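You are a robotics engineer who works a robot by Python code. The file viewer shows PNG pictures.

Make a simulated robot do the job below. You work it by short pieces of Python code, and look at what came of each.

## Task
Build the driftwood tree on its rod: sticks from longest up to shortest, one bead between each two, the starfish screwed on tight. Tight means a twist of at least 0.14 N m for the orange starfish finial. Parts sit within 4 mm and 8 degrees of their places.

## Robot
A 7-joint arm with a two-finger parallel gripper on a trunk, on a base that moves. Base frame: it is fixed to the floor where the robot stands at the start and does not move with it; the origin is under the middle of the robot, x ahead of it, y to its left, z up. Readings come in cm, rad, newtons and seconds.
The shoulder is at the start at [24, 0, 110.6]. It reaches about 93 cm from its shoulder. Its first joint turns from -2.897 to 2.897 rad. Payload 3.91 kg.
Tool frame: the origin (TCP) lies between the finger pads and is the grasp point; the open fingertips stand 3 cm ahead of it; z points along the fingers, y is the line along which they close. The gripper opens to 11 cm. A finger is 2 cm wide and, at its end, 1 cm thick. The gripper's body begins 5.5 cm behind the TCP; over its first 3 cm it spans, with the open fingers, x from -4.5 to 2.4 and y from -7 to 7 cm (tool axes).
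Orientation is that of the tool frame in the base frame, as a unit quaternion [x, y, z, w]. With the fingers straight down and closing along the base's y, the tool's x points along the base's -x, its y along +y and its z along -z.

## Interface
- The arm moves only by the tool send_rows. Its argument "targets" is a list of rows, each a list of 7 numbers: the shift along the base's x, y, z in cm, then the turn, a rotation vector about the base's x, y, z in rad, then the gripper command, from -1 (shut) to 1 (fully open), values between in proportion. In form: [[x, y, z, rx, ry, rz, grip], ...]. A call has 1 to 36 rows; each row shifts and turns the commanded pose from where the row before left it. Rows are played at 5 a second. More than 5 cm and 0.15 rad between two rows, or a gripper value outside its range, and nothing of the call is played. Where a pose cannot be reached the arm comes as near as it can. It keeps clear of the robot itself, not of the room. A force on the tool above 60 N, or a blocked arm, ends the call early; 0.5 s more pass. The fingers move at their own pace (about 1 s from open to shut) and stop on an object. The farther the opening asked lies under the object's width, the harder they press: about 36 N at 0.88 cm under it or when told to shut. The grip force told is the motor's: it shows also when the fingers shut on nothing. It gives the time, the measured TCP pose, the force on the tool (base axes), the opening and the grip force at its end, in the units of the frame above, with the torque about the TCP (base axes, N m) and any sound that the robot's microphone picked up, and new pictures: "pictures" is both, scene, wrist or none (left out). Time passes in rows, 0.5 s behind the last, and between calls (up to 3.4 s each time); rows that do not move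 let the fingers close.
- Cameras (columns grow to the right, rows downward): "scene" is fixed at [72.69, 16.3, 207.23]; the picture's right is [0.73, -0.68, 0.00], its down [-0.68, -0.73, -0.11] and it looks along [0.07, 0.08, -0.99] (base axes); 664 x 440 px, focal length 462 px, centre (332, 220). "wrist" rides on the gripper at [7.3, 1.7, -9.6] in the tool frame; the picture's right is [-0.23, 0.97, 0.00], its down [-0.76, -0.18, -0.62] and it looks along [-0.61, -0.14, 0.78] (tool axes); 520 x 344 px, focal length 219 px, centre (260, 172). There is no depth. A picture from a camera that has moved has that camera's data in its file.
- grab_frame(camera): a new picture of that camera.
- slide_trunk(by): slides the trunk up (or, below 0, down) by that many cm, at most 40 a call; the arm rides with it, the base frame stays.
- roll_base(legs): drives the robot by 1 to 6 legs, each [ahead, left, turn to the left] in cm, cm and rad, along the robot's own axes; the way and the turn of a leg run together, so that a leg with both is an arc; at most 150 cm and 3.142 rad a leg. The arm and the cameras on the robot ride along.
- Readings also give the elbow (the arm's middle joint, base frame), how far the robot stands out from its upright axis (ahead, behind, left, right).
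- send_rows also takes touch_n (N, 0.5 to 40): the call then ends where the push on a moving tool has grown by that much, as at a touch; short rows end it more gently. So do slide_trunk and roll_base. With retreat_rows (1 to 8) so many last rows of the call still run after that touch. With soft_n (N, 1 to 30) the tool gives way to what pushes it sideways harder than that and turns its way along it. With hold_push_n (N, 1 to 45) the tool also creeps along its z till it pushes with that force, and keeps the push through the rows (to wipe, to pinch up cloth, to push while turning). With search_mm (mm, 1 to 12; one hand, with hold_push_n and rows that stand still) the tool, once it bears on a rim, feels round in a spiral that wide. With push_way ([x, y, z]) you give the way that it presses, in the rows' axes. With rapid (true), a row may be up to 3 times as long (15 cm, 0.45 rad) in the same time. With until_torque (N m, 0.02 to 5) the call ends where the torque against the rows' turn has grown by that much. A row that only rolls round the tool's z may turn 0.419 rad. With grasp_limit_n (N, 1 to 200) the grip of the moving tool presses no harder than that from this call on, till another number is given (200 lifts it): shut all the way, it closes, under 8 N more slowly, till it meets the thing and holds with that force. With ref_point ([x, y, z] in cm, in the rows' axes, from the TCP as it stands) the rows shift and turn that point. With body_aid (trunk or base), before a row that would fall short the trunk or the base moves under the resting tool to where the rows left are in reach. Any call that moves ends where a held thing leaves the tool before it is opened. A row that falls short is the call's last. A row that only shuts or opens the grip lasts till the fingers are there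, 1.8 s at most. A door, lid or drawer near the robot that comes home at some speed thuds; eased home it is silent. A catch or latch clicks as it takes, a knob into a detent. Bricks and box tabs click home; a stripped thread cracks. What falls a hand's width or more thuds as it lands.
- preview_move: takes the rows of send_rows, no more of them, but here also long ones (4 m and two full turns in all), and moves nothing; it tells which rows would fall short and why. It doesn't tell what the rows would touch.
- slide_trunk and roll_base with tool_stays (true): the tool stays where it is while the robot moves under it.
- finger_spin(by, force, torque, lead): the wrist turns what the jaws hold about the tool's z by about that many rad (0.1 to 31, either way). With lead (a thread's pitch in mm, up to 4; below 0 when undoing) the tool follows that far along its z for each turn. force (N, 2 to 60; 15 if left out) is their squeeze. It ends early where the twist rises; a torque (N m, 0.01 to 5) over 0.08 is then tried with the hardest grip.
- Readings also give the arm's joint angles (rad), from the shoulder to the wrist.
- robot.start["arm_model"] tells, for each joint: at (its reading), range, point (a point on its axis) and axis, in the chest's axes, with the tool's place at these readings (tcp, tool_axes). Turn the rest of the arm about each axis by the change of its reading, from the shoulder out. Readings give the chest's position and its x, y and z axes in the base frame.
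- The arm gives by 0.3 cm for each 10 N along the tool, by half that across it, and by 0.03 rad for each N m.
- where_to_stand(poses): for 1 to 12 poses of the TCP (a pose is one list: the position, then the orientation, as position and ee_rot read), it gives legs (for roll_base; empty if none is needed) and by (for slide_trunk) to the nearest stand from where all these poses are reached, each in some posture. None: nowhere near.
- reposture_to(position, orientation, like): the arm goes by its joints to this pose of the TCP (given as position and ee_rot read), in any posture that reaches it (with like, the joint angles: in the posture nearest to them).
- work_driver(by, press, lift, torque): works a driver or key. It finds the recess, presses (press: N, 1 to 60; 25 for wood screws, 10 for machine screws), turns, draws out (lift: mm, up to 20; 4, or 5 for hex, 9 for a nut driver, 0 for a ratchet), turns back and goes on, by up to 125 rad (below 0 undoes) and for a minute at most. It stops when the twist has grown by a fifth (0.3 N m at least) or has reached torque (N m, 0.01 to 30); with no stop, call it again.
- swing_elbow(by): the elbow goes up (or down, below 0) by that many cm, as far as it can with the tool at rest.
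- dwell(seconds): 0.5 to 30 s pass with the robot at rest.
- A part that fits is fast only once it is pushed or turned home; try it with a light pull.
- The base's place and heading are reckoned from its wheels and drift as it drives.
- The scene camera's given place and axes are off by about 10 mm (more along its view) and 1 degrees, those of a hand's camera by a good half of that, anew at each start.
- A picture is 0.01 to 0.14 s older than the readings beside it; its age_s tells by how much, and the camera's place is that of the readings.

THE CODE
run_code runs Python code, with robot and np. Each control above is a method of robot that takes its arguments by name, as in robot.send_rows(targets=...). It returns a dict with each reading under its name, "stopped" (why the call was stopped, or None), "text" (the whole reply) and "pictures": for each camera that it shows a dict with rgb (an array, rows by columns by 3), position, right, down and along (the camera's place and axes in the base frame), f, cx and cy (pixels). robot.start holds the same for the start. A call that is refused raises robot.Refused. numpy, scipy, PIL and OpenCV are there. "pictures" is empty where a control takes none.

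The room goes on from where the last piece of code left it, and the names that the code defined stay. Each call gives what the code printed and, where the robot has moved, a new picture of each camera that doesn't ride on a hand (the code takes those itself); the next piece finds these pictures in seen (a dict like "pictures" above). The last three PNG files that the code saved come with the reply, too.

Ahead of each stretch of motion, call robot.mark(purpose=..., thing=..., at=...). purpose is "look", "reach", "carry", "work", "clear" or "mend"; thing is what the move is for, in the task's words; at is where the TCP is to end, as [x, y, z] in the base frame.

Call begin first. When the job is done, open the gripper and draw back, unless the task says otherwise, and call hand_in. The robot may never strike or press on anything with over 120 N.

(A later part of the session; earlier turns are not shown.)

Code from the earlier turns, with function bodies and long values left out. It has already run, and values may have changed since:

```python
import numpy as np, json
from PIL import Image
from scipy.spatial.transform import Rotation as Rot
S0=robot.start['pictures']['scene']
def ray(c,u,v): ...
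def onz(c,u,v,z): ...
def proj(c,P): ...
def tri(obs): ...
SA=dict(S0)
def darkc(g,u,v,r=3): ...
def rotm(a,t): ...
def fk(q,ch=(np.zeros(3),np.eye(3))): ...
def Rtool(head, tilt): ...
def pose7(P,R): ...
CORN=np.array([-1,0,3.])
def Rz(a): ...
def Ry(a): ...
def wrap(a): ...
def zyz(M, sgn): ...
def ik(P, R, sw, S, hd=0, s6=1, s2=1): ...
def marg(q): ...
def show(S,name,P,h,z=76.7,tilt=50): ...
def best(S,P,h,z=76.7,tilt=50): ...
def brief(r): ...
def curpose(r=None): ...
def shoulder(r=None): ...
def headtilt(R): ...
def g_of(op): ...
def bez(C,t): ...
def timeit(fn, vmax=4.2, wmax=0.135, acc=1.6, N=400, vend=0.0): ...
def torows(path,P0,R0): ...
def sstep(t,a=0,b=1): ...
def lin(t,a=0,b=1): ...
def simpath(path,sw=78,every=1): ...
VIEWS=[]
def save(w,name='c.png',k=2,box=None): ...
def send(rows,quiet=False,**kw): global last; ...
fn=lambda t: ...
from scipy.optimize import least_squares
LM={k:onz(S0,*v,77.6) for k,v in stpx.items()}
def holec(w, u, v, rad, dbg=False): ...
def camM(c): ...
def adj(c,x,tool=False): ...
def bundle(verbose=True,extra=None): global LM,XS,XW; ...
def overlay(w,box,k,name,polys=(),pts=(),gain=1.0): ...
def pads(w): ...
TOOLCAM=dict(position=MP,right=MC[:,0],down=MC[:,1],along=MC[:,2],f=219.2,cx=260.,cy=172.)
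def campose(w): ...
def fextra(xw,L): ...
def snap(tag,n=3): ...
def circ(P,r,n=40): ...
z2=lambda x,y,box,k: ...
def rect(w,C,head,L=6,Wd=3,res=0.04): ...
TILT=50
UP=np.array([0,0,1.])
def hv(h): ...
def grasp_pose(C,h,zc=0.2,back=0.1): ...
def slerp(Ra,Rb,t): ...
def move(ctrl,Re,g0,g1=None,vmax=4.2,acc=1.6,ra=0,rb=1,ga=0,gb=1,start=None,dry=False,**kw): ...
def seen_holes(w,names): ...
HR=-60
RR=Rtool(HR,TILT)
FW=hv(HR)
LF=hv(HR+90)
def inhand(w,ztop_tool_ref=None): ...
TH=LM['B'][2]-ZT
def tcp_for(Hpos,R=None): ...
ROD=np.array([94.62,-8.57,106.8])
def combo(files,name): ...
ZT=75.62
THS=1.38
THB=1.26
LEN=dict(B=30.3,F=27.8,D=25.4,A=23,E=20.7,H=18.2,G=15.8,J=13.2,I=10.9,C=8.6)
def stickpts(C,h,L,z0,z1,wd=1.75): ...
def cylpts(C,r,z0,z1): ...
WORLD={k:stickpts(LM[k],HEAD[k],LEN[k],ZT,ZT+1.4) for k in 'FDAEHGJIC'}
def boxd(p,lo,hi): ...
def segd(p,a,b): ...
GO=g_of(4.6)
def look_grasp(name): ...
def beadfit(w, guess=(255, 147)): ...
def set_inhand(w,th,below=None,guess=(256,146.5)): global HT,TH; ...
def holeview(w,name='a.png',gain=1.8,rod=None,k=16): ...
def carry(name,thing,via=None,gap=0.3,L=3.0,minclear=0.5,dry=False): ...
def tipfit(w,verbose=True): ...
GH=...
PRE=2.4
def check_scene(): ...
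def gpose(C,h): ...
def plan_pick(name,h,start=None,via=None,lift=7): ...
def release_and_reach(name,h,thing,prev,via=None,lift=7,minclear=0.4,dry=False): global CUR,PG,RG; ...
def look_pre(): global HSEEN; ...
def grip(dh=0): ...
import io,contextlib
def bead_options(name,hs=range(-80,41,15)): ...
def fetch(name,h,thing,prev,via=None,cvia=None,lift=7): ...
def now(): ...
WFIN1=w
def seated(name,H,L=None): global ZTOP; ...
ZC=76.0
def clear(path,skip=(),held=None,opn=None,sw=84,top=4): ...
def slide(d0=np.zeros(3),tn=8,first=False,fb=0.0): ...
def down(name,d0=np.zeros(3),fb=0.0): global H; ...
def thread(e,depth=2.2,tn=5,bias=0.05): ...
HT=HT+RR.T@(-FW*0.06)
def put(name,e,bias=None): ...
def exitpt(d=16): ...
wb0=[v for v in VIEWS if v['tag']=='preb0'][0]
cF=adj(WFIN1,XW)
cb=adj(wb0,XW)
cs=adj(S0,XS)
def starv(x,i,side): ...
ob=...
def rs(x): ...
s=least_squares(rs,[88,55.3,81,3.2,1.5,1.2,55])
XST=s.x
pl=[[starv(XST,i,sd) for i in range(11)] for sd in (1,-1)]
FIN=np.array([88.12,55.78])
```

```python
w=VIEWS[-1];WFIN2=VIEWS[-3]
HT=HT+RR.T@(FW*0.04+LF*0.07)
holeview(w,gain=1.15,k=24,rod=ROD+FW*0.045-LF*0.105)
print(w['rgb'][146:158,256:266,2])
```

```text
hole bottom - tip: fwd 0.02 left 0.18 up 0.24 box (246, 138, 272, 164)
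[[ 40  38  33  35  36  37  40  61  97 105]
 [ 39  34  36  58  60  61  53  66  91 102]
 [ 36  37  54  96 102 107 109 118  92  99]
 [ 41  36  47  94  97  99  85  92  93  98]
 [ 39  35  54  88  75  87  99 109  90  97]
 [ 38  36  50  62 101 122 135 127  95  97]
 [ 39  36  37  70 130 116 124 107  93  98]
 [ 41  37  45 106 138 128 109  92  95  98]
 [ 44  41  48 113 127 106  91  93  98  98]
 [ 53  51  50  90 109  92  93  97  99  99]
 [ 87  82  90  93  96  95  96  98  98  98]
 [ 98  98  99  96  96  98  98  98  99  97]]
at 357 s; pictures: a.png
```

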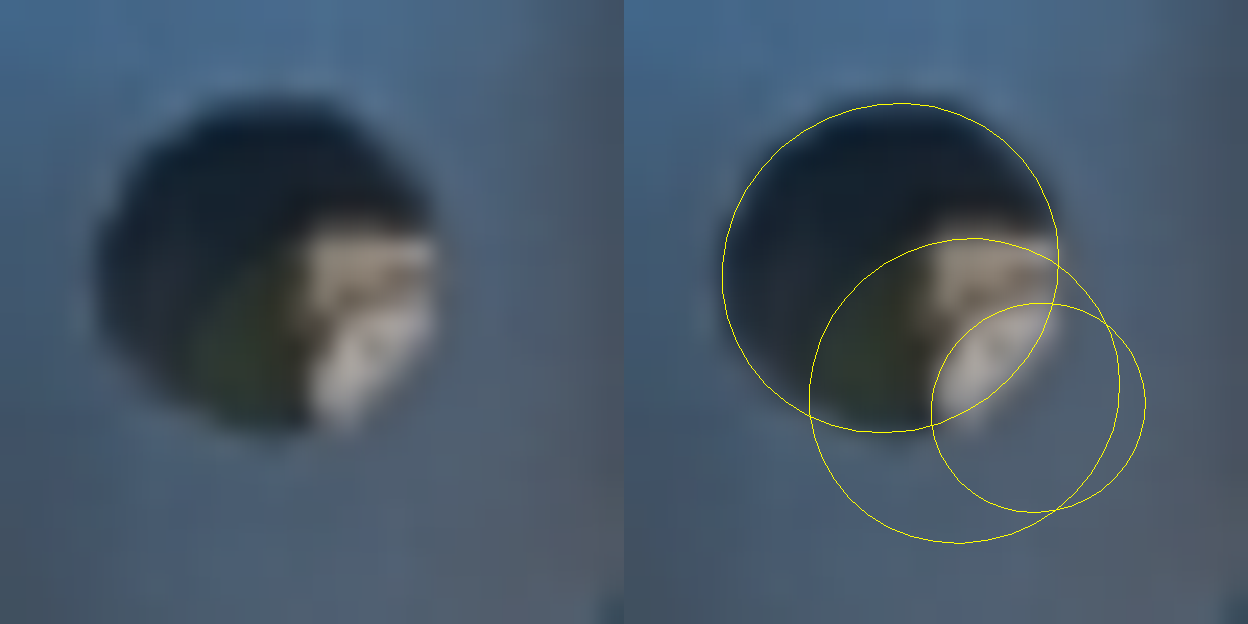

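```python
e=FW*0.02+LF*0.18+UP*0.24
if put('b1',e*[0.85,0.85,1],bias=0.03):
    print(GH['J'])
    release_and_reach('J',GH['J'],'eighth stick','bead',via=[[80,-4,104],[79,-14,98]],lift=7,dry=True)
```

```text
t 359.7 pos [93.7, -7.49, 108.71] F [0.8, 0.8, 0.3] T [0.01, 0.0, -0.02] open 2.53 gf 20.8 stop stopped in row 11: the force on the tool changed by as much as was asked; the commanded pose now lies on the row's line, as far along as the tool got
   q [1.395, 1.859, -1.56, 2.018, 0.963, -1.566, -1.429] elb [54.4, -11.66, 124.86] chest [34.96, 21.62, 114.68]
bottom-tip fwd 0.06 left -0.15 up -1.22
fit: hole shift [-0. -0.] tip shift [ 0.01 -0.  ] dth -0.14 cost 362 => hole-tip fwd 0.01 left -0.07 up -1.24
t 361.5 pos [93.94, -7.24, 107.38] F [-0.8, 0.0, -0.2] T [0.03, -0.02, 0.0] open 2.53 gf 21.2 stop None
   q [1.386, 1.841, -1.585, 2.021, 0.939, -1.564, -1.414] elb [54.74, -11.75, 124.14] chest [34.98, 21.61, 114.69]
bottom-tip fwd 0.07 left 0.03 up -2.56
t 366.6 pos [93.87, -7.26, 100.19] F [0.4, -0.7, 2.2] T [-0.05, -0.02, -0.02] open 2.53 gf 20.9 stop stopped in row 14: the force on the tool changed by as much as was asked; the commanded pose now lies on the row's line, as far along as the tool got
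   q [1.361, 1.735, -1.723, 2.033, 0.782, -1.539, -1.33] elb [56.01, -12.35, 120.36] chest [35.01, 21.71, 114.97]
hole [94.66 -8.52 98.31] bottom above expected seat 0.07
stack top 98.35
-93.55157571880399
scene check (hidden or moved): []
clear: tE/wrist -2.4@15, tA/wrist -1.6@15, tH/wrist -1.5@14, tE/body 0.0@10, tH/body 0.0@9 | rows 16
every row is in reach
at 367 s; pictures: scene, b.png
```

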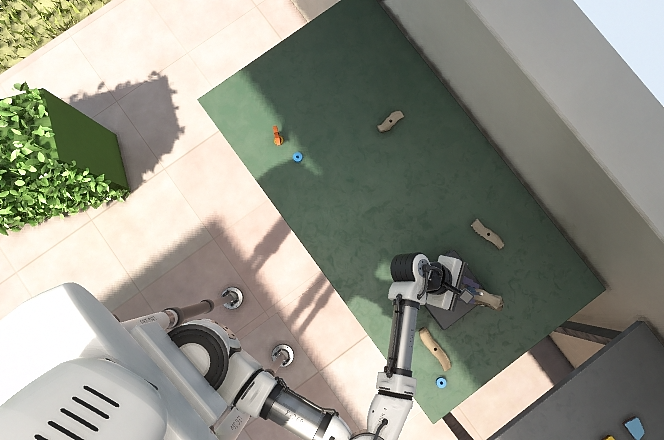

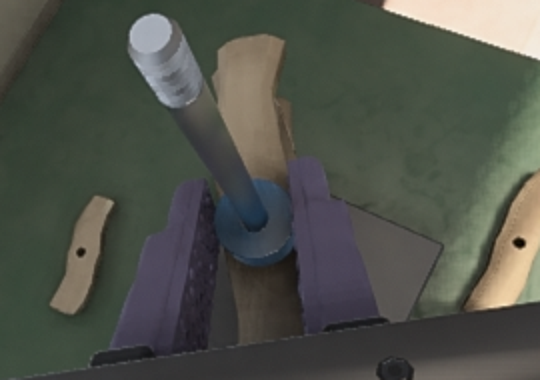

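```python
def gpose(C,h):
    R=Rtool(h,TILT);return np.array([C[0],C[1],ZC])+hv(h)*(0.15 if TILT>45 else (-0.2 if TILT>20 else -0.5))-R@CORN,R
S=shoulder()
for TILT in (30,22):
    release_and_reach('J',GH['J'],'eighth stick','bead',via=[[80,-8,108],[79,-18,100]],lift=7,dry=True)
    Pg,Rg=gpose(LM['J'],GH['J']);print([ik(Pg,Rg,sw,S,s6=-1)[0][3:].round(2).tolist() for sw in (65,85)])
    R=Rtool(HR,TILT)
    for z in (107.5,98.6): print(z,[ik(np.array([ROD[0],ROD[1],z])-R@CORN,R,sw,S,s6=-1)[0].round(2).tolist() for sw in (70,85)])
    clear([(np.array([ROD[0],ROD[1],z])-FW*0.2-R@CORN,R,GO) for z in (104,98.65)],skip=[k for k in WORLD if k!='rod'],top=5)
TILT=50
```

```text
scene check (hidden or moved): []
clear: tH/wrist 0.9@15, tb1/finger 0.9@0, tG/finger 0.9@0, plate/finger 1.1@15, rod/finger 1.6@1 | rows 16
every row is in reach
[[1.82, 1.01, -1.27, -0.95], [1.82, 0.83, -1.49, -1.12]]
107.5 [[1.38, 2.01, -1.57, 1.79, 1.47, -1.42, -1.65], [1.36, 1.8, -1.41, 1.79, 1.31, -1.62, -1.68]]
98.6 [[1.36, 1.9, -1.71, 1.85, 1.32, -1.34, -1.54], [1.37, 1.7, -1.55, 1.85, 1.17, -1.53, -1.6]]
clear: rod/body 1.4@1, rod/finger 1.9@0, rod/cam 6.3@1, rod/wrist 8.6@1, rod/arm 11.1@1 | rows 2
scene check (hidden or moved): []
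clear: tb1/finger 0.9@0, tG/finger 0.9@0, plate/finger 1.5@15, rod/finger 1.6@1, tb0/finger 2.3@0 | rows 16
every row is in reach
[[1.77, 1.17, -1.18, -1.09], [1.77, 0.98, -1.41, -1.22]]
107.5 [[1.36, 2.01, -1.59, 1.68, 1.63, -1.43, -1.76], [1.34, 1.82, -1.42, 1.68, 1.46, -1.63, -1.76]]
98.6 [[1.34, 1.91, -1.71, 1.75, 1.5, -1.33, -1.66], [1.35, 1.71, -1.54, 1.75, 1.33, -1.53, -1.69]]
clear: rod/body 0.9@1, rod/finger 1.9@0, rod/cam 6.4@1, rod/wrist 8.0@1, rod/arm 10.5@1 | rows 2
at 367 s; pictures: scene
```

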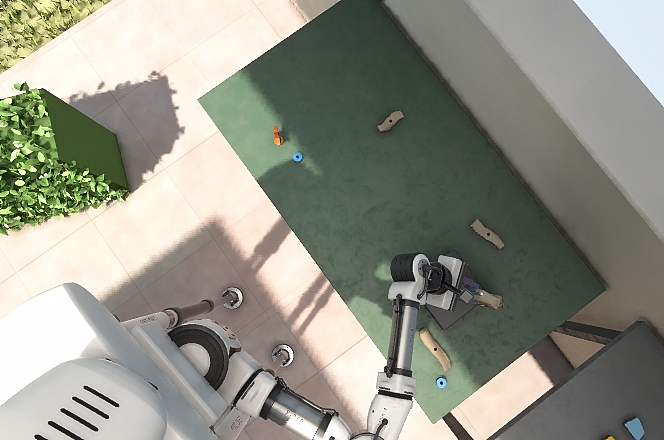

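```python
def set_tilt(t):
    global TILT,RR
    TILT=t;RR=Rtool(HR,t)
def grip(dh=0):
    name,h,thing=CUR;P0,Rc=now();Pg,Rg=gpose(HSEEN,h+dh);d=Pg-P0;rv=Rot.from_matrix(Rg@Rc.T).as_rotvec()
    rows=[[d[0]*a,d[1]*a,d[2]*b,*(rv*a),GO] for a,b in ((0.5,0.2),(0.5,0.33),(0,0.27),(0,0.14),(0,0.06))]
    rows=[list(map(float,x)) for x in rows]+[[0,0,0,0,0,0,-1]]
    r=send(rows,grasp_limit_n=20)
    w=snap('hold'+name);print('corner z %.2f'%(w['P']+w['R']@CORN)[2])
    gs=proj(adj(TOOLCAM,XW),Rg.T@(HSEEN-Pg))
    set_inhand(w,THB if name[0]=='b' else THS,guess=tuple(gs));return w
set_tilt(25)
w=release_and_reach('J',GH['J'],'eighth stick','bead',via=[[79,-8,108],[78.5,-18,100]],lift=7)
save(w,'a.png',2)
```

```text
scene check (hidden or moved): []
clear: tb1/finger 0.9@0, tG/finger 0.9@0, plate/finger 1.3@15, rod/finger 1.6@1, tH/wrist 2.2@15 | rows 16
opened 4.64 None []
t 371.1 pos [80.76, -17.6, 81.48] F [0.4, 0.0, -0.2] T [0.0, -0.01, 0.0] open 4.64 gf 0.0 stop None
   q [1.621, 1.442, -1.85, 1.817, 0.96, -1.485, -1.201] elb [46.68, -13.99, 108.92] chest [35.0, 21.77, 114.8]
hole px [260.85 146.86] dia 0.90 contrast 49 | vs LM [-0.11  0.27] | pose err [-0.06  0.11 -0.25] [-93.6  24.8]
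at 371 s; pictures: scene, a.png
```

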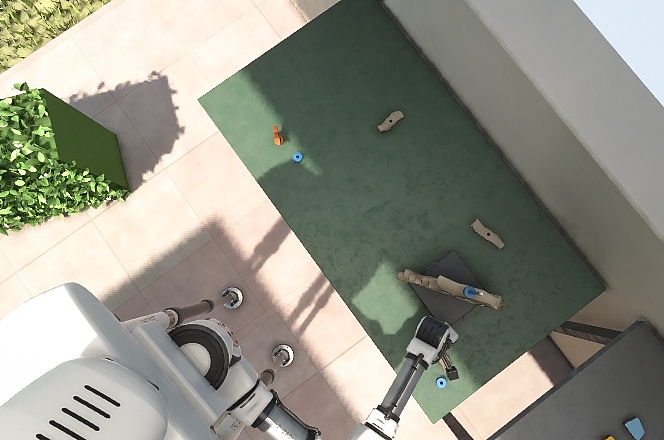

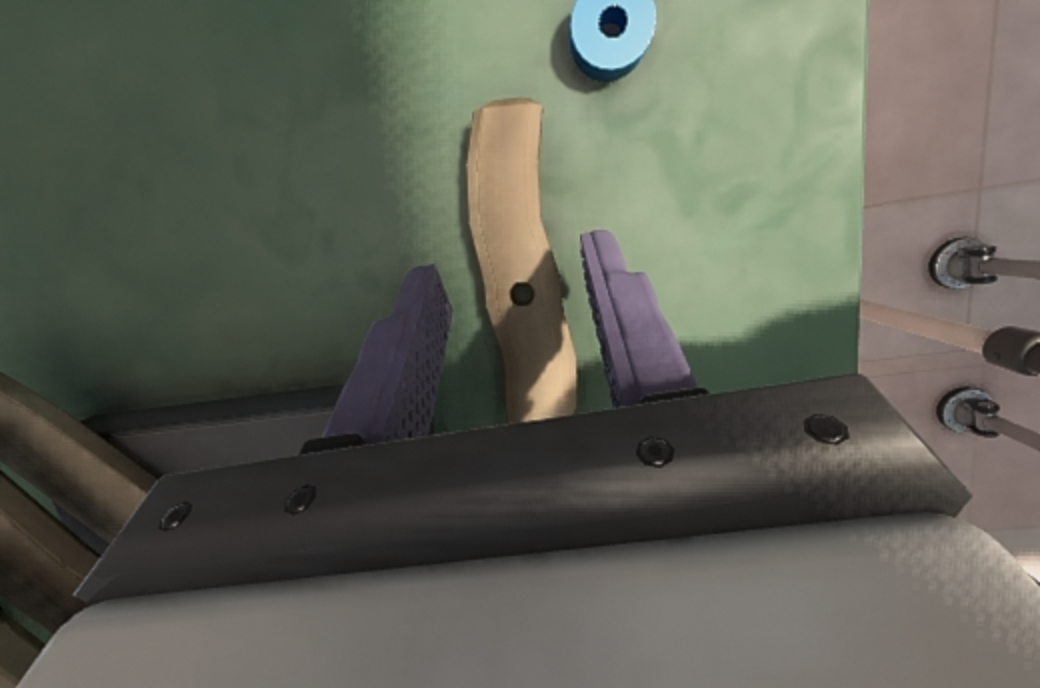

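```python
def localdir(w,C,h):
    img,a,b=rect(w,C-[0,0,0.4],h,L=3,Wd=2.3,res=0.02);f=img.astype(float);m=(f[...,0]-f[...,1])/(f.sum(2)+1)
    mid=[];wd=[];aa=[]
    for i in np.where(np.abs(a)<1.2)[0][::5]:
        idx=np.where(m[i]>0.0)[0]
        if len(idx)>20: mid.append((b[idx[0]]+b[idx[-1]])/2);wd.append(b[idx[0]]-b[idx[-1]]);aa.append(a[i])
    p=np.polyfit(aa,mid,1);print('local angle %.1f offset %.2f width %.2f'%(np.degrees(np.arctan(p[0])),p[1],np.median(wd)))
    img=img.copy();img[len(a)//2,::4]=255;img[::4,len(b)//2]=255;Image.fromarray(img).save('a.png');return np.degrees(np.arctan(p[0]))
dh=localdir(w,HSEEN,GH['J'])
```

```text
local angle -0.2 offset 0.08 width 2.88
at 371 s; pictures: a.png
```

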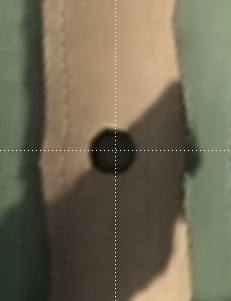

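```python
w=grip()
w=carry('J','eighth stick',L=LEN['J'],gap=0.25,via=[[79,-18,104],[79.5,-17,113]])
e,H,T=tipfit(w)
```

```text
t 373.6 pos [80.7, -17.4, 79.33] F [-0.1, -0.9, 0.0] T [-0.01, 0.02, 0.01] open 2.88 gf 17.9 stop None
   q [1.618, 1.41, -1.881, 1.805, 0.915, -1.461, -1.183] elb [46.89, -13.85, 108.05] chest [35.01, 21.77, 114.79]
corner z 76.16
in hand px [259.92 150.45] r 9.02 HT [-0.52  0.16  2.19] below 0.44
clear: rod/held 1.8@16, plate/finger 2.2@0, tH/wrist 2.4@0, rod/finger 2.4@16 | rows 17
t 378.2 pos [94.51, -8.17, 110.64] F [-0.3, -0.4, -0.5] T [-0.03, 0.02, -0.01] open 2.88 gf 17.7 stop None
   q [1.347, 1.805, -1.4, 1.71, 1.4, -1.644, -1.735] elb [56.28, -11.59, 123.68] chest [35.01, 21.77, 114.83]
hole bottom - tip: fwd -0.12 left -0.01 up 0.20 box (249, 139, 275, 165)
fit: hole shift [0.16 0.19] tip shift [-0.13 -0.05] dth -0.11 cost 164 => hole-tip fwd 0.17 left 0.23 up 0.20
at 378 s; pictures: scene, a.png
```

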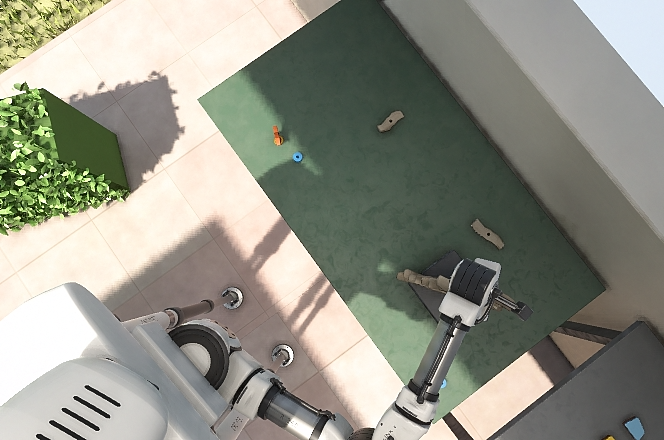

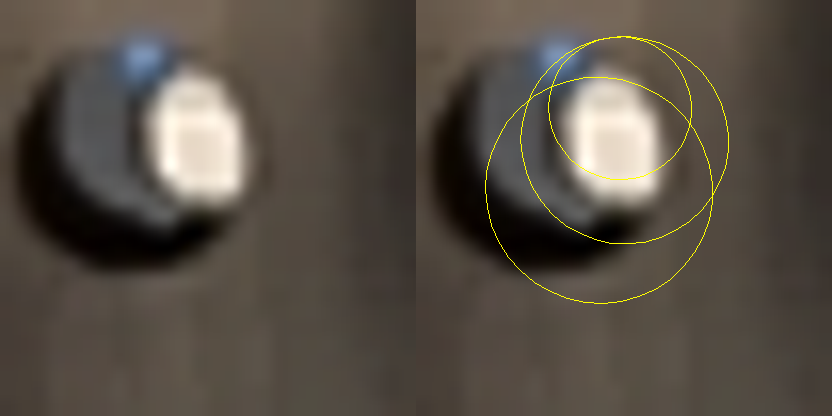

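```python
HT=w['R'].T@(H-w['P']);print(HT)
e,H,T=tipfit(w);HT=w['R'].T@(H-w['P']);holeview(w,rod=T,gain=2.2,k=20)
```

```text
[-0.37 -0.03  2.25]
fit: hole shift [-0.  0.] tip shift [-0.13 -0.05] dth -0.09 cost 213 => hole-tip fwd 0.17 left 0.23 up 0.20
hole bottom - tip: fwd 0.17 left 0.23 up 0.20 box (246, 138, 272, 164)
at 378 s; pictures: a.png
```

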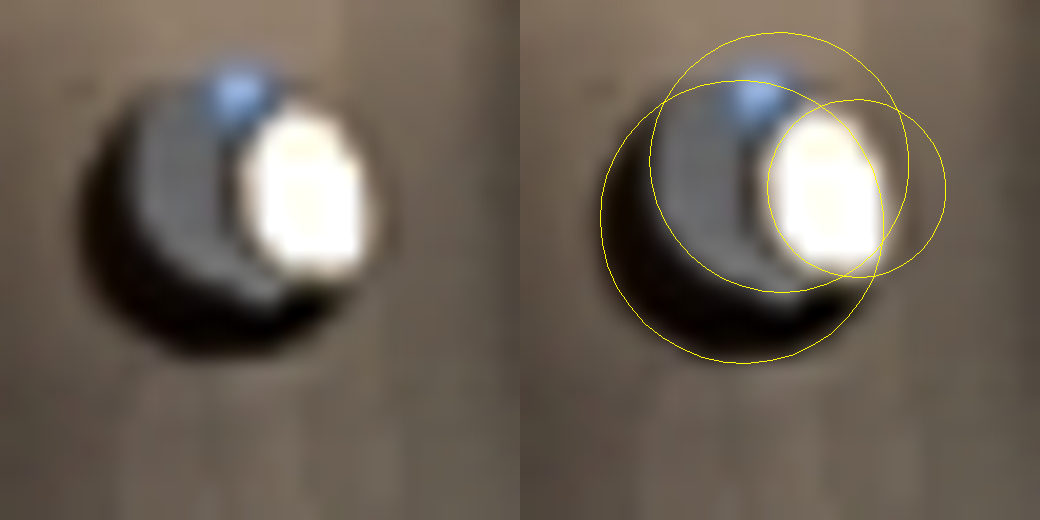

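```python
def set_inhand(w,th,below=None,guess=(256,146.5)):
    global HT,TH
    c=adj(w,XW);h=holec(w,*guess,7.0);cn=w['P']+w['R']@CORN
    below=np.clip(cn[2]-75.72,0.15,0.5) if below is None else below
    px=h[0] if abs(h[1]-7)<0.35 else np.array(guess)
    TH=th;Hw=onz(c,*px,cn[2]-below+th);HT=w['R'].T@(Hw-w['P'])
    print('in hand px',h[0],'r',round(h[1],2),'used',px,'HT',HT,'below',round(below,2))
if put('J',e*[0.95,0.95,1]):
    e=fetch('b8',-60,'bead','eighth stick',via=[[82,-12,108],[75,-24,98]],lift=7,cvia=[[76,-25,104],[79,-22,113]])
```

```text
t 381.0 pos [94.3, -8.01, 107.92] F [1.0, -0.4, 0.2] T [0.02, 0.0, 0.02] open 2.88 gf 17.8 stop None
   q [1.356, 1.765, -1.431, 1.745, 1.358, -1.621, -1.71] elb [55.89, -11.68, 122.25] chest [35.02, 21.77, 114.83]
bottom-tip fwd -0.03 left 0.01 up -2.60
t 385.6 pos [94.25, -8.14, 101.96] F [-0.3, 0.3, -0.6] T [0.04, 0.0, 0.03] open 2.91 gf 17.6 stop stopped in row 13: the force on the tool changed by as much as was asked; the commanded pose now lies on the row's line, as far along as the tool got
   q [1.363, 1.693, -1.517, 1.787, 1.271, -1.557, -1.665] elb [56.04, -12.58, 119.14] chest [35.04, 21.73, 114.65]
hole [94.61 -8.6  99.69] bottom above expected seat -0.04
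stack top 99.72
scene check (hidden or moved): []
clear: rod/finger 0.2@2, tJ/finger 0.5@0, tb1/finger 1.2@0, rod/body 1.5@0, tG/finger 2.2@0 | rows 18
Traceback (most recent call last):
  File "code71", line 10, in <module>
    e=fetch('b8',-60,'bead','eighth stick',via=[[82,-12,108],[75,-24,98]],lift=7,cvia=[[76,-25,104],[79,-22,113]])
  File "code38", line 3, in fetch
    w=release_and_reach(name,h,thing,prev,via=via,lift=lift)
  File "code34", line 31, in release_and_reach
    if m<minclear: raise RuntimeError('too near')
                   ^^^^^^^^^^^^^^^^^^^^^^^^^^^^^^
RuntimeError: too near
at 386 s; pictures: scene, b.png
```

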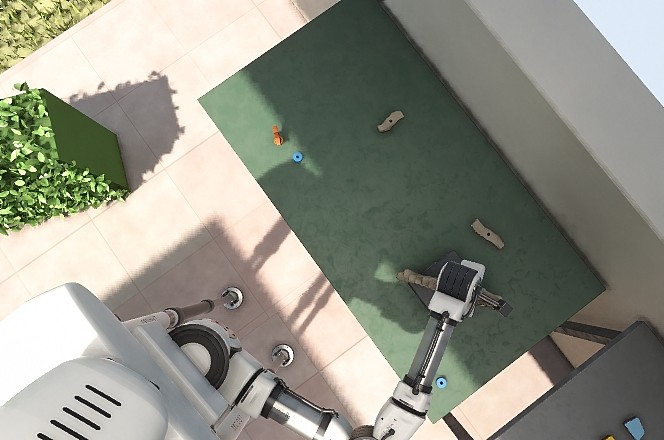

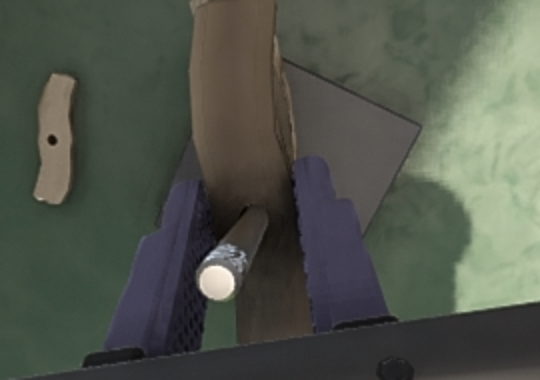

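```python
BACK=-FW*0.8+UP*0.6
def exitpt(d=16): return now()[0]+BACK*d
def plan_pick(name,h,start=None,via=None,lift=7):
    P0,Rc=start or now();Pg,Rg=gpose(LM[name],h);Pp=Pg+UP*PRE
    mid=[np.array(v,float) for v in via] if via else []
    C=[P0,P0+BACK*11]+mid+[Pp+UP*(lift+3)-hv(h)*2,Pp+UP*lift*0.6,Pp]
    path=timeit(lambda t:(bez(C,t),slerp(Rc,Rg,sstep(t,0.12,0.8)),GO),vmax=3.8,acc=0.9)
    return path,P0,Rc,Pg,Rg
e=fetch('b8',-60,'bead','eighth stick',via=[[84,0,109],[75,-20,100]],lift=7,cvia=[[76,-25,104],[79,-22,113]])
```

```text
scene check (hidden or moved): []
clear: tJ/finger 0.4@1, tb1/finger 1.2@0, rod/body 1.5@0, rod/finger 1.7@1, tG/finger 2.1@0 | rows 18
Traceback (most recent call last):
  File "code72", line 10, in <module>
    e=fetch('b8',-60,'bead','eighth stick',via=[[84,0,109],[75,-20,100]],lift=7,cvia=[[76,-25,104],[79,-22,113]])
  File "code38", line 3, in fetch
    w=release_and_reach(name,h,thing,prev,via=via,lift=lift)
  File "code34", line 31, in release_and_reach
    if m<minclear: raise RuntimeError('too near')
                   ^^^^^^^^^^^^^^^^^^^^^^^^^^^^^^
RuntimeError: too near
at 386 s; pictures: scene
```

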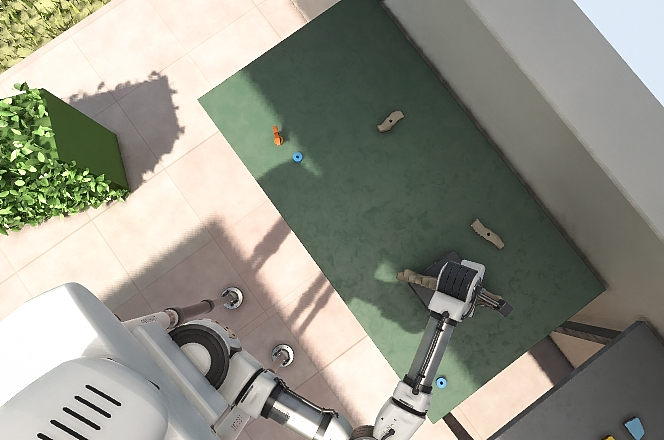

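```python
BACK=-FW*0.7+UP*0.71
e=fetch('b8',-60,'bead','eighth stick',via=[[85,1,109],[75,-20,100]],lift=7,cvia=[[76,-25,104],[79,-22,113]])
```

```text
scene check (hidden or moved): []
clear: tJ/finger 0.5@1, tb1/finger 1.2@0, rod/body 1.5@0, rod/finger 1.8@1, tG/finger 2.1@0 | rows 18
opened 4.59 None []
t 390.2 pos [75.4, -25.32, 81.7] F [0.5, -0.7, 0.9] T [0.02, 0.0, -0.01] open 4.59 gf 0.1 stop None
   q [1.929, 1.367, -1.805, 1.82, 0.922, -1.18, -2.044] elb [36.14, -12.06, 107.0] chest [34.98, 21.61, 115.37]
hole px [259.79 146.44] dia 0.93 contrast 70 | vs LM [0.06 0.21] | pose err [0.07 0.05 0.07] [-60.   24.9]
t 392.7 pos [75.24, -25.1, 79.29] F [0.0, 0.6, -0.3] T [-0.01, -0.01, 0.0] open 2.6 gf 17.8 stop None
   q [1.93, 1.33, -1.841, 1.803, 0.867, -1.147, -2.03] elb [36.24, -12.19, 106.02] chest [34.98, 21.61, 115.37]
corner z 75.88
in hand px [256.5  148.17] r 7.24 used [256.5  148.17] HT [-0.26 -0.01  2.13] below 0.16
clear: rod/held 1.9@17, rod/finger 2.3@17, plate/body 8.5@0, tJ/finger 9.1@17 | rows 18
t 397.8 pos [94.47, -8.04, 110.39] F [-0.6, 0.8, -0.1] T [-0.02, -0.01, -0.03] open 2.6 gf 17.4 stop None
   q [1.354, 1.798, -1.419, 1.73, 1.389, -1.623, -1.719] elb [55.95, -11.67, 123.8] chest [34.95, 21.7, 115.49]
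hole bottom - tip: fwd -0.04 left 0.19 up 0.11 box (245, 137, 271, 163)
fit: hole shift [ 0.02 -0.  ] tip shift [-0.13 -0.01] dth -0.03 cost 341 => hole-tip fwd 0.11 left 0.20 up 0.11
at 398 s; pictures: scene, a.png
```

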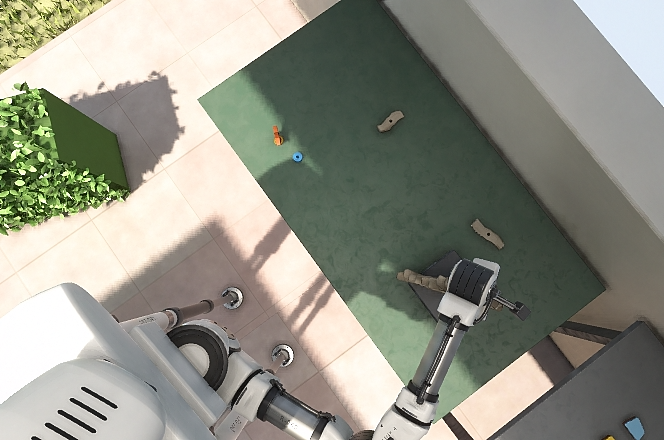

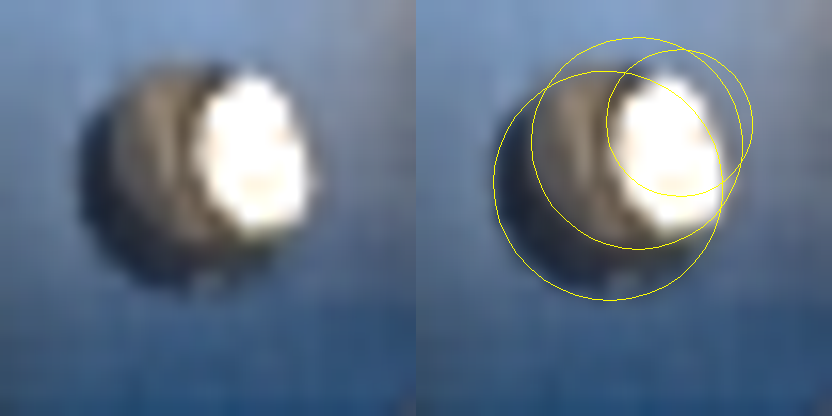

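```python
if put('b8',e*[0.9,0.9,1],bias=0):
    set_tilt(48)
    release_and_reach('I',GH['I'],'ninth stick','bead',via=[[92,6,112],[112,4,104]],lift=8,dry=True)
```

```text
t 400.4 pos [94.26, -8.03, 107.97] F [0.5, -1.1, -0.4] T [-0.03, -0.01, 0.04] open 2.6 gf 17.7 stop None
   q [1.365, 1.773, -1.457, 1.761, 1.361, -1.592, -1.695] elb [55.6, -11.96, 123.29] chest [34.96, 21.69, 115.52]
bottom-tip fwd -0.08 left -0.05 up -2.24
t 404.4 pos [94.18, -8.05, 103.38] F [-0.4, 0.1, 2.7] T [-0.04, 0.0, -0.01] open 2.6 gf 17.3 stop stopped in row 12: the force on the tool changed by as much as was asked; the commanded pose now lies on the row's line, as far along as the tool got
   q [1.367, 1.728, -1.524, 1.787, 1.3, -1.541, -1.662] elb [55.64, -12.09, 121.08] chest [34.9, 21.61, 115.05]
hole [ 94.54  -8.59 101.24] bottom above expected seat 0.25
stack top 101.15
scene check (hidden or moved): []
clear: tb8/finger 0.8@0, tJ/finger 0.9@0, rod/finger 1.8@0, tb1/finger 2.3@0, rod/body 2.8@0 | rows 18
every row is in reach
at 404 s; pictures: scene, b.png
```

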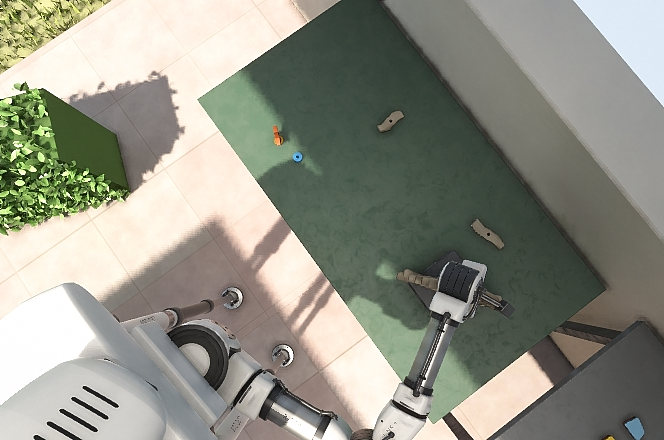

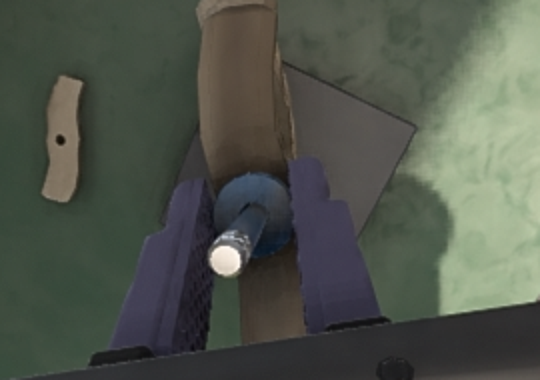

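```python
set_tilt(50)
e=fetch('I',GH['I'],'ninth stick','bead',via=[[92,6,112],[112,4,104]],lift=8,cvia=[[114,-4,104],[112,-3,113]])
```

```text
scene check (hidden or moved): []
clear: tb8/finger 0.8@0, tJ/finger 0.9@0, rod/finger 1.8@0, tb1/finger 2.3@0, rod/body 2.8@0 | rows 18
opened 4.63 None []
t 409.2 pos [113.71, -3.69, 81.2] F [0.5, 0.5, -0.6] T [-0.01, 0.01, 0.02] open 4.63 gf 0.1 stop None
   q [0.499, 1.403, -1.977, 0.719, 0.871, -1.356, -1.239] elb [77.38, 7.69, 107.38] chest [34.92, 21.61, 114.93]
hole px [263.88 155.12] dia 0.89 contrast 84 | vs LM [-0.09 -0.12] | pose err [0.02 0.04 0.05] [-79.9  50. ]
t 411.7 pos [113.73, -3.83, 78.68] F [1.1, 0.2, -0.4] T [-0.01, 0.01, 0.0] open 2.91 gf 17.8 stop None
   q [0.464, 1.353, -1.974, 0.632, 0.855, -1.311, -1.25] elb [77.48, 9.25, 105.75] chest [34.92, 21.6, 114.93]
corner z 75.94
in hand px [256.44 149.1 ] r 7.06 used [256.44 149.1 ] HT [-0.28 -0.02  2.06] below 0.22
clear: rod/held 1.9@16, rod/finger 2.3@16, plate/body 3.9@0, tG/arm 5.1@1 | rows 17
t 416.5 pos [93.84, -7.38, 110.02] F [-0.6, 0.8, -1.2] T [-0.05, -0.03, 0.0] open 2.89 gf 17.0 stop None
   q [1.396, 1.84, -1.518, 2.009, 0.972, -1.595, -1.463] elb [54.64, -11.85, 124.48] chest [34.99, 21.56, 114.99]
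hole bottom - tip: fwd -0.08 left -0.07 up 0.12 box (245, 138, 271, 164)
fit: hole shift [-0.    0.01] tip shift [ 0.05 -0.04] dth -0.10 cost 220 => hole-tip fwd -0.14 left -0.02 up 0.12
at 417 s; pictures: scene, a.png
```

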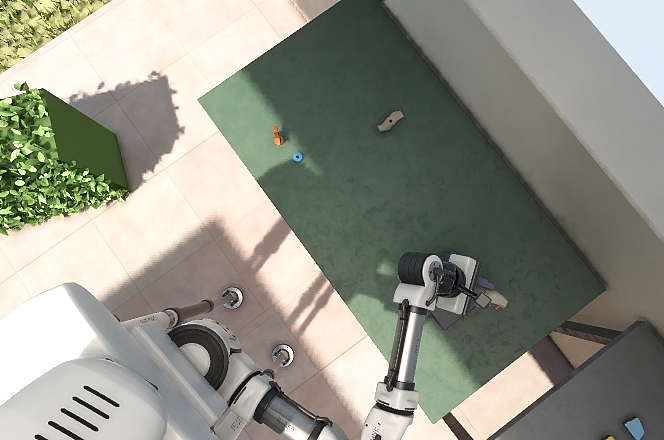

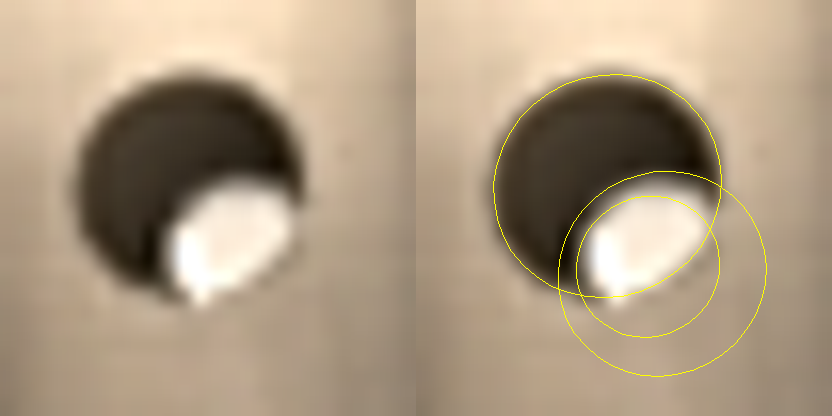

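```python
ok=put('I',e*[0.85,0.85,1])
GO4=g_of(4.2)
for TILT in (8,25,50):
    out=[]
    for h in (-110,-90,-70,0,20,40,60,80):
        Pg,Rg=gpose(LM['b2'],h)
        with contextlib.redirect_stdout(io.StringIO()) as f: m=clear([(Pg+UP*3,Rg,GO4),(Pg,Rg,GO4)],skip=('b2',),top=1)
        k=ik(Pg,Rg,75,shoulder(),s6=-1)
        out.append('%d:%s m%.2f q6 %.1f'%(h,f.getvalue().split('clear: ')[1].split('@')[0],marg(k[0]).min(),k[0][5]))
    print(TILT,' | '.join(out))
set_tilt(50)
save(WFIN2,'a.png',6,(270,0,400,115))
```

```text
t 419.2 pos [93.86, -7.4, 107.38] F [0.3, -0.1, 0.5] T [-0.03, 0.01, 0.01] open 2.89 gf 17.6 stop None
   q [1.389, 1.805, -1.567, 2.018, 0.922, -1.583, -1.435] elb [54.9, -12.07, 123.63] chest [34.99, 21.56, 114.99]
bottom-tip fwd 0.04 left -0.02 up -2.51
t 422.6 pos [93.94, -7.45, 104.33] F [-0.4, 0.1, 2.8] T [-0.03, 0.02, 0.0] open 2.89 gf 17.6 stop stopped in row 12: the force on the tool changed by as much as was asked; the commanded pose now lies on the row's line, as far along as the tool got
   q [1.381, 1.763, -1.628, 2.032, 0.846, -1.569, -1.395] elb [55.18, -12.33, 121.5] chest [34.97, 21.57, 114.98]
hole [ 94.67  -8.62 102.65] bottom above expected seat 0.12
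stack top 102.57
8 -110:fin/body 0.9 m0.61 q6 -1.3 | -90:fin/body 1.6 m0.61 q6 -1.3 | -70:fin/body 1.4 m0.61 q6 -1.3 | 0:fin/finger 0.7 m0.59 q6 -1.2 | 20:fin/finger 0.9 m0.59 q6 -1.1 | 40:fin/finger 0.8 m0.59 q6 -1.1 | 60:fin/finger 1.9 m0.30 q6 -1.0 | 80:fin/finger 3.0 m-0.11 q6 -1.0
25 -110:fin/body 0.0 m0.39 q6 -1.6 | -90:fin/body 0.0 m0.40 q6 -1.6 | -70:fin/body 0.0 m0.43 q6 -1.6 | 0:fin/finger 0.6 m0.54 q6 -1.2 | 20:fin/finger 0.9 m0.53 q6 -1.1 | 40:fin/finger 1.2 m0.53 q6 -0.9 | 60:fin/finger 1.9 m0.47 q6 -0.8 | 80:fin/finger 2.8 m-0.13 q6 -0.7
50 -110:fin/finger 0.0 m-0.02 q6 -2.0 | -90:fin/finger 0.0 m0.02 q6 -2.0 | -70:fin/body 0.0 m0.07 q6 -1.9 | 0:fin/finger 0.6 m0.40 q6 -1.5 | 20:fin/finger 1.1 m0.36 q6 -1.2 | 40:fin/finger 1.6 m0.36 q6 -0.9 | 60:fin/finger 1.9 m0.39 q6 -0.4 | 80:fin/finger 2.8 m0.18 q6 -0.2
at 423 s; pictures: scene, b.png, a.png
```

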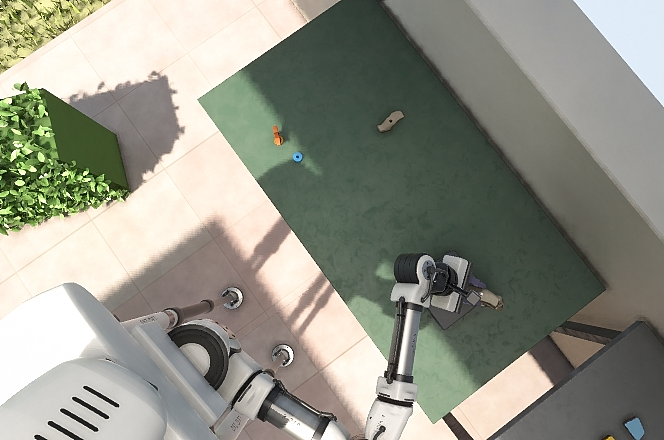

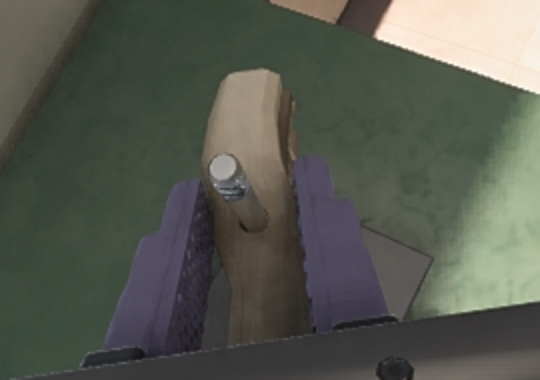

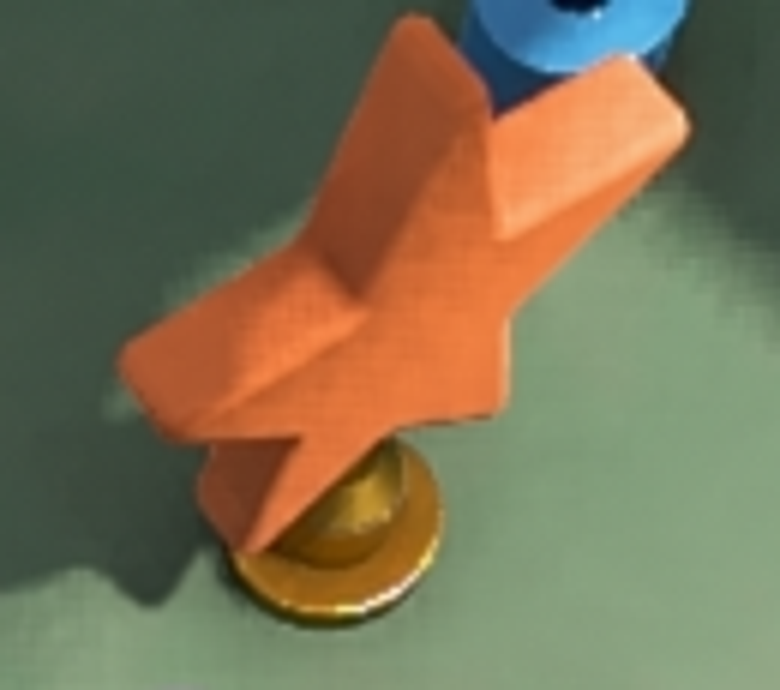

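```python
GO=g_of(4.3)
path,P0,Rc,Pg,Rg=plan_pick('b2',48,via=[exitpt(),[96,28,104],[86,42,90]],lift=3)
clear(path+[(Pg,Rg,GO)],skip=[k for k in WORLD if k!='fin'],top=3)
w=release_and_reach('b2',48,'bead','ninth stick',via=[exitpt(),[96,28,104],[86,42,90]],lift=3)
WFIN3=w;save(w,'a.png',2)
```

```text
clear: fin/finger 1.6@22, fin/body 6.8@24, fin/cam 11.7@24 | rows 25
scene check (hidden or moved): []
clear: tI/finger 0.5@0, tb8/finger 1.0@0, fin/finger 1.6@22, rod/finger 1.7@1, tJ/finger 2.1@0 | rows 25
opened 4.29 None []
t 428.6 pos [87.82, 47.06, 81.21] F [0.4, -0.6, -0.3] T [0.01, 0.01, 0.01] open 4.29 gf 0.0 stop None
   q [0.668, 1.433, -2.105, 2.138, 0.243, -0.73, -1.838] elb [74.81, 2.31, 108.15] chest [35.01, 21.69, 115.23]
hole px [261.6  154.96] dia 0.91 contrast 62 | vs LM [0.06 0.2 ] | pose err [-0.02  0.07 -0.06] [47.9 49.5]
at 429 s; pictures: scene, a.png
```

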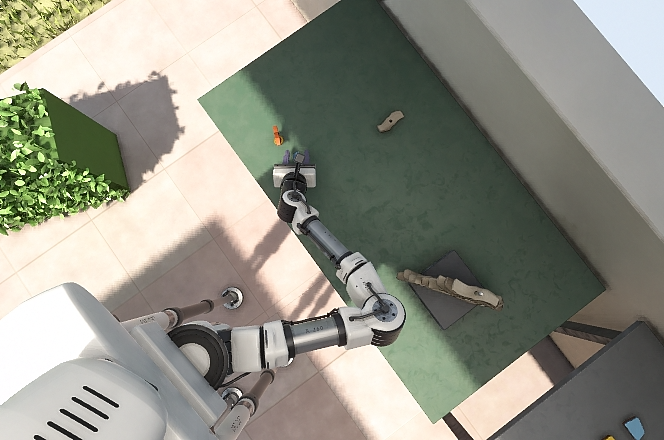

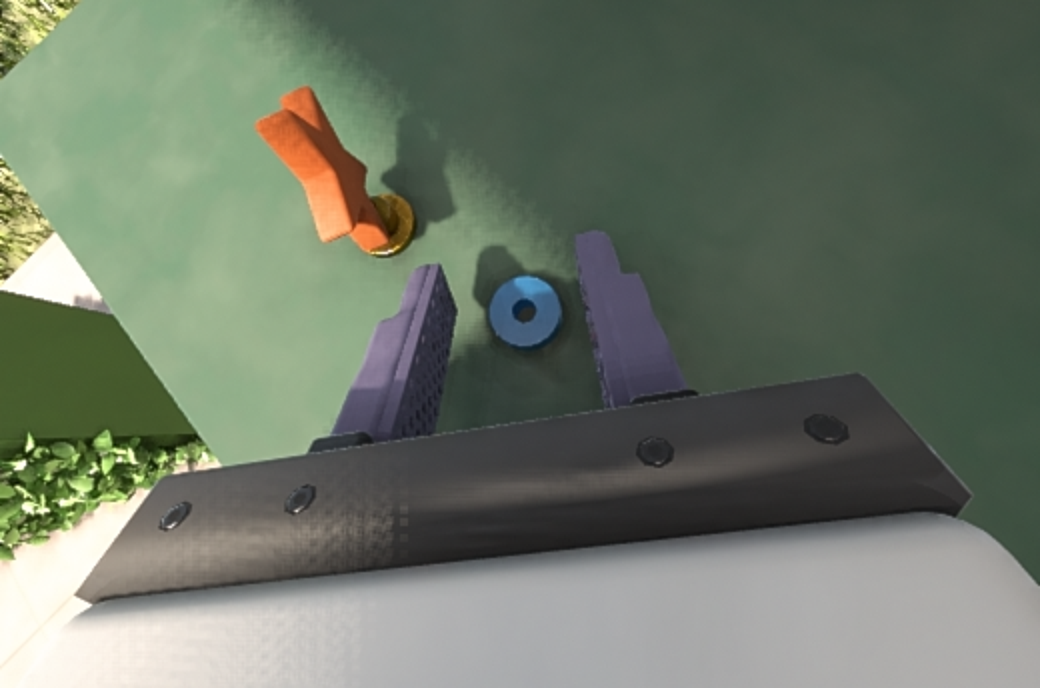

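```python
w=grip();WFIN4=w
w=carry('b2','bead',L=2.8,gap=0.25,via=[[91,36,104],[94,24,112]])
e,H,T=tipfit(w)
```

```text
t 431.1 pos [87.8, 47.27, 78.72] F [0.3, -0.2, -0.3] T [0.04, 0.0, 0.03] open 2.52 gf 17.5 stop None
   q [0.665, 1.375, -2.133, 2.091, 0.18, -0.712, -1.834] elb [74.37, 2.6, 106.23] chest [35.01, 21.69, 115.23]
corner z 75.98
in hand px [256.52 151.19] r 6.92 used [256.52 151.19] HT [-0.46 -0.05  2.09] below 0.26
clear: rod/held 1.9@25, fin/finger 2.3@1, rod/finger 2.3@25, fin/held 4.4@3 | rows 26
t 437.7 pos [93.98, -7.45, 110.14] F [0.7, -0.2, 0.1] T [0.01, 0.01, 0.01] open 2.52 gf 17.7 stop None
   q [1.4, 1.874, -1.539, 2.004, 0.993, -1.557, -1.45] elb [54.3, -11.45, 125.9] chest [34.98, 21.63, 115.0]
hole bottom - tip: fwd -0.14 left 0.12 up 0.29 box (246, 140, 272, 166)
fit: hole shift [ 0.03 -0.03] tip shift [-0.12  0.06] dth -0.09 cost 234 => hole-tip fwd 0.00 left 0.03 up 0.29
at 438 s; pictures: scene, a.png
```

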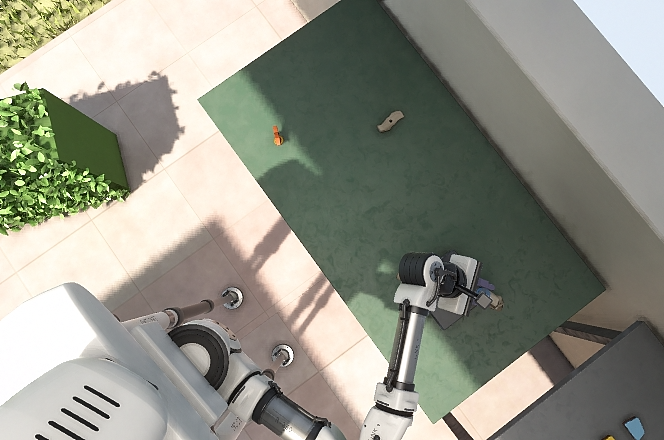

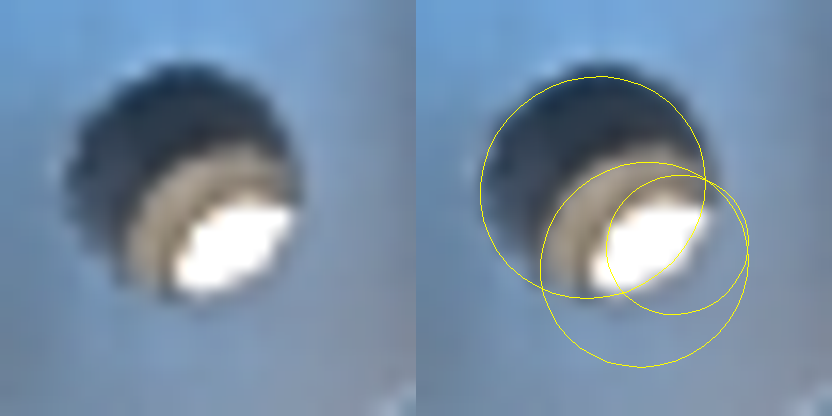

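```python
GO=g_of(4.6)
if put('b2',e*[0.85,0.85,1],bias=0.05):
    w=release_and_reach('C',GH['C'],'shortest stick','bead',via=[exitpt(),[108,24,102]],lift=7)
    dh=localdir(w,HSEEN,GH['C'])
```

```text
t 440.3 pos [93.86, -7.45, 107.45] F [-0.3, 0.2, 0.3] T [0.0, -0.01, 0.02] open 2.51 gf 18.0 stop None
   q [1.395, 1.841, -1.587, 2.023, 0.941, -1.546, -1.417] elb [54.61, -11.82, 124.32] chest [34.99, 21.63, 115.0]
bottom-tip fwd -0.06 left -0.02 up -2.44
t 443.0 pos [94.01, -7.57, 105.61] F [0.5, -1.3, 3.0] T [-0.02, 0.03, -0.01] open 2.44 gf 18.9 stop stopped in row 10: the force on the tool changed by as much as was asked; the commanded pose now lies on the row's line, as far along as the tool got
   q [1.388, 1.817, -1.62, 2.026, 0.901, -1.541, -1.395] elb [54.94, -12.07, 123.7] chest [34.96, 21.64, 115.0]
hole [ 94.79  -8.69 103.84] bottom above expected seat 0.01
stack top 103.93
scene check (hidden or moved): []
clear: tI/finger 0.8@0, tb2/finger 0.9@0, rod/finger 1.8@1, tb8/finger 2.2@0, tJ/finger 3.5@0 | rows 23
opened 4.63 None []
t 448.4 pos [114.6, 38.01, 81.21] F [-0.2, -1.0, -0.2] T [-0.01, -0.02, -0.02] open 4.63 gf 0.1 stop None
   q [0.408, 1.407, -1.916, 1.386, 0.508, -0.925, -1.634] elb [78.83, 10.84, 107.82] chest [35.05, 21.64, 114.69]
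hole px [264.09 155.58] dia 0.92 contrast 70 | vs LM [ 0.01 -0.05] | pose err [-0.08  0.13  0.04] [ 0.9 49.7]
local angle -4.4 offset -0.03 width 2.98
at 448 s; pictures: scene, b.png, a.png
```

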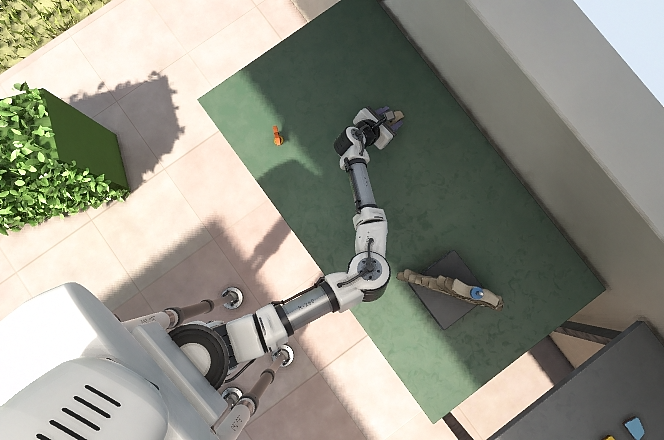

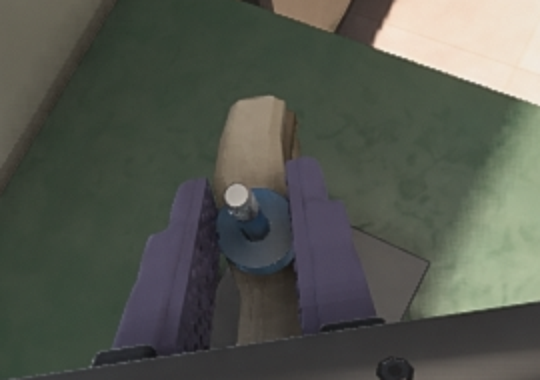

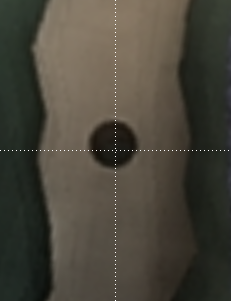

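```python
w=grip(dh=-2)
w=carry('C','shortest stick',L=LEN['C'],gap=0.25)
e,H,T=tipfit(w)
```

```text
t 451.2 pos [114.58, 37.75, 78.74] F [0.1, -0.9, 0.1] T [-0.01, 0.0, -0.02] open 2.9 gf 17.3 stop None
   q [0.387, 1.368, -1.937, 1.339, 0.466, -0.915, -1.576] elb [78.78, 11.65, 106.13] chest [35.0, 21.78, 114.93]
corner z 75.97
in hand px [256.26 147.63] r 7.04 used [256.26 147.63] HT [-0.23 -0.02  2.15] below 0.25
clear: rod/held 1.9@22, rod/finger 2.3@22, tb2/finger 5.0@22, tI/finger 6.3@22 | rows 23
t 457.0 pos [93.89, -7.28, 110.19] F [-0.1, 0.3, 0.0] T [0.0, 0.03, 0.01] open 2.9 gf 18.0 stop None
   q [1.391, 1.866, -1.536, 2.004, 0.986, -1.576, -1.445] elb [54.55, -11.67, 125.4] chest [34.89, 21.73, 114.99]
hole bottom - tip: fwd 0.18 left 0.14 up 0.32 box (245, 137, 271, 163)
fit: hole shift [0.01 0.  ] tip shift [ 0.17 -0.01] dth 0.01 cost 235 => hole-tip fwd 0.02 left 0.16 up 0.32
at 457 s; pictures: scene, a.png
```

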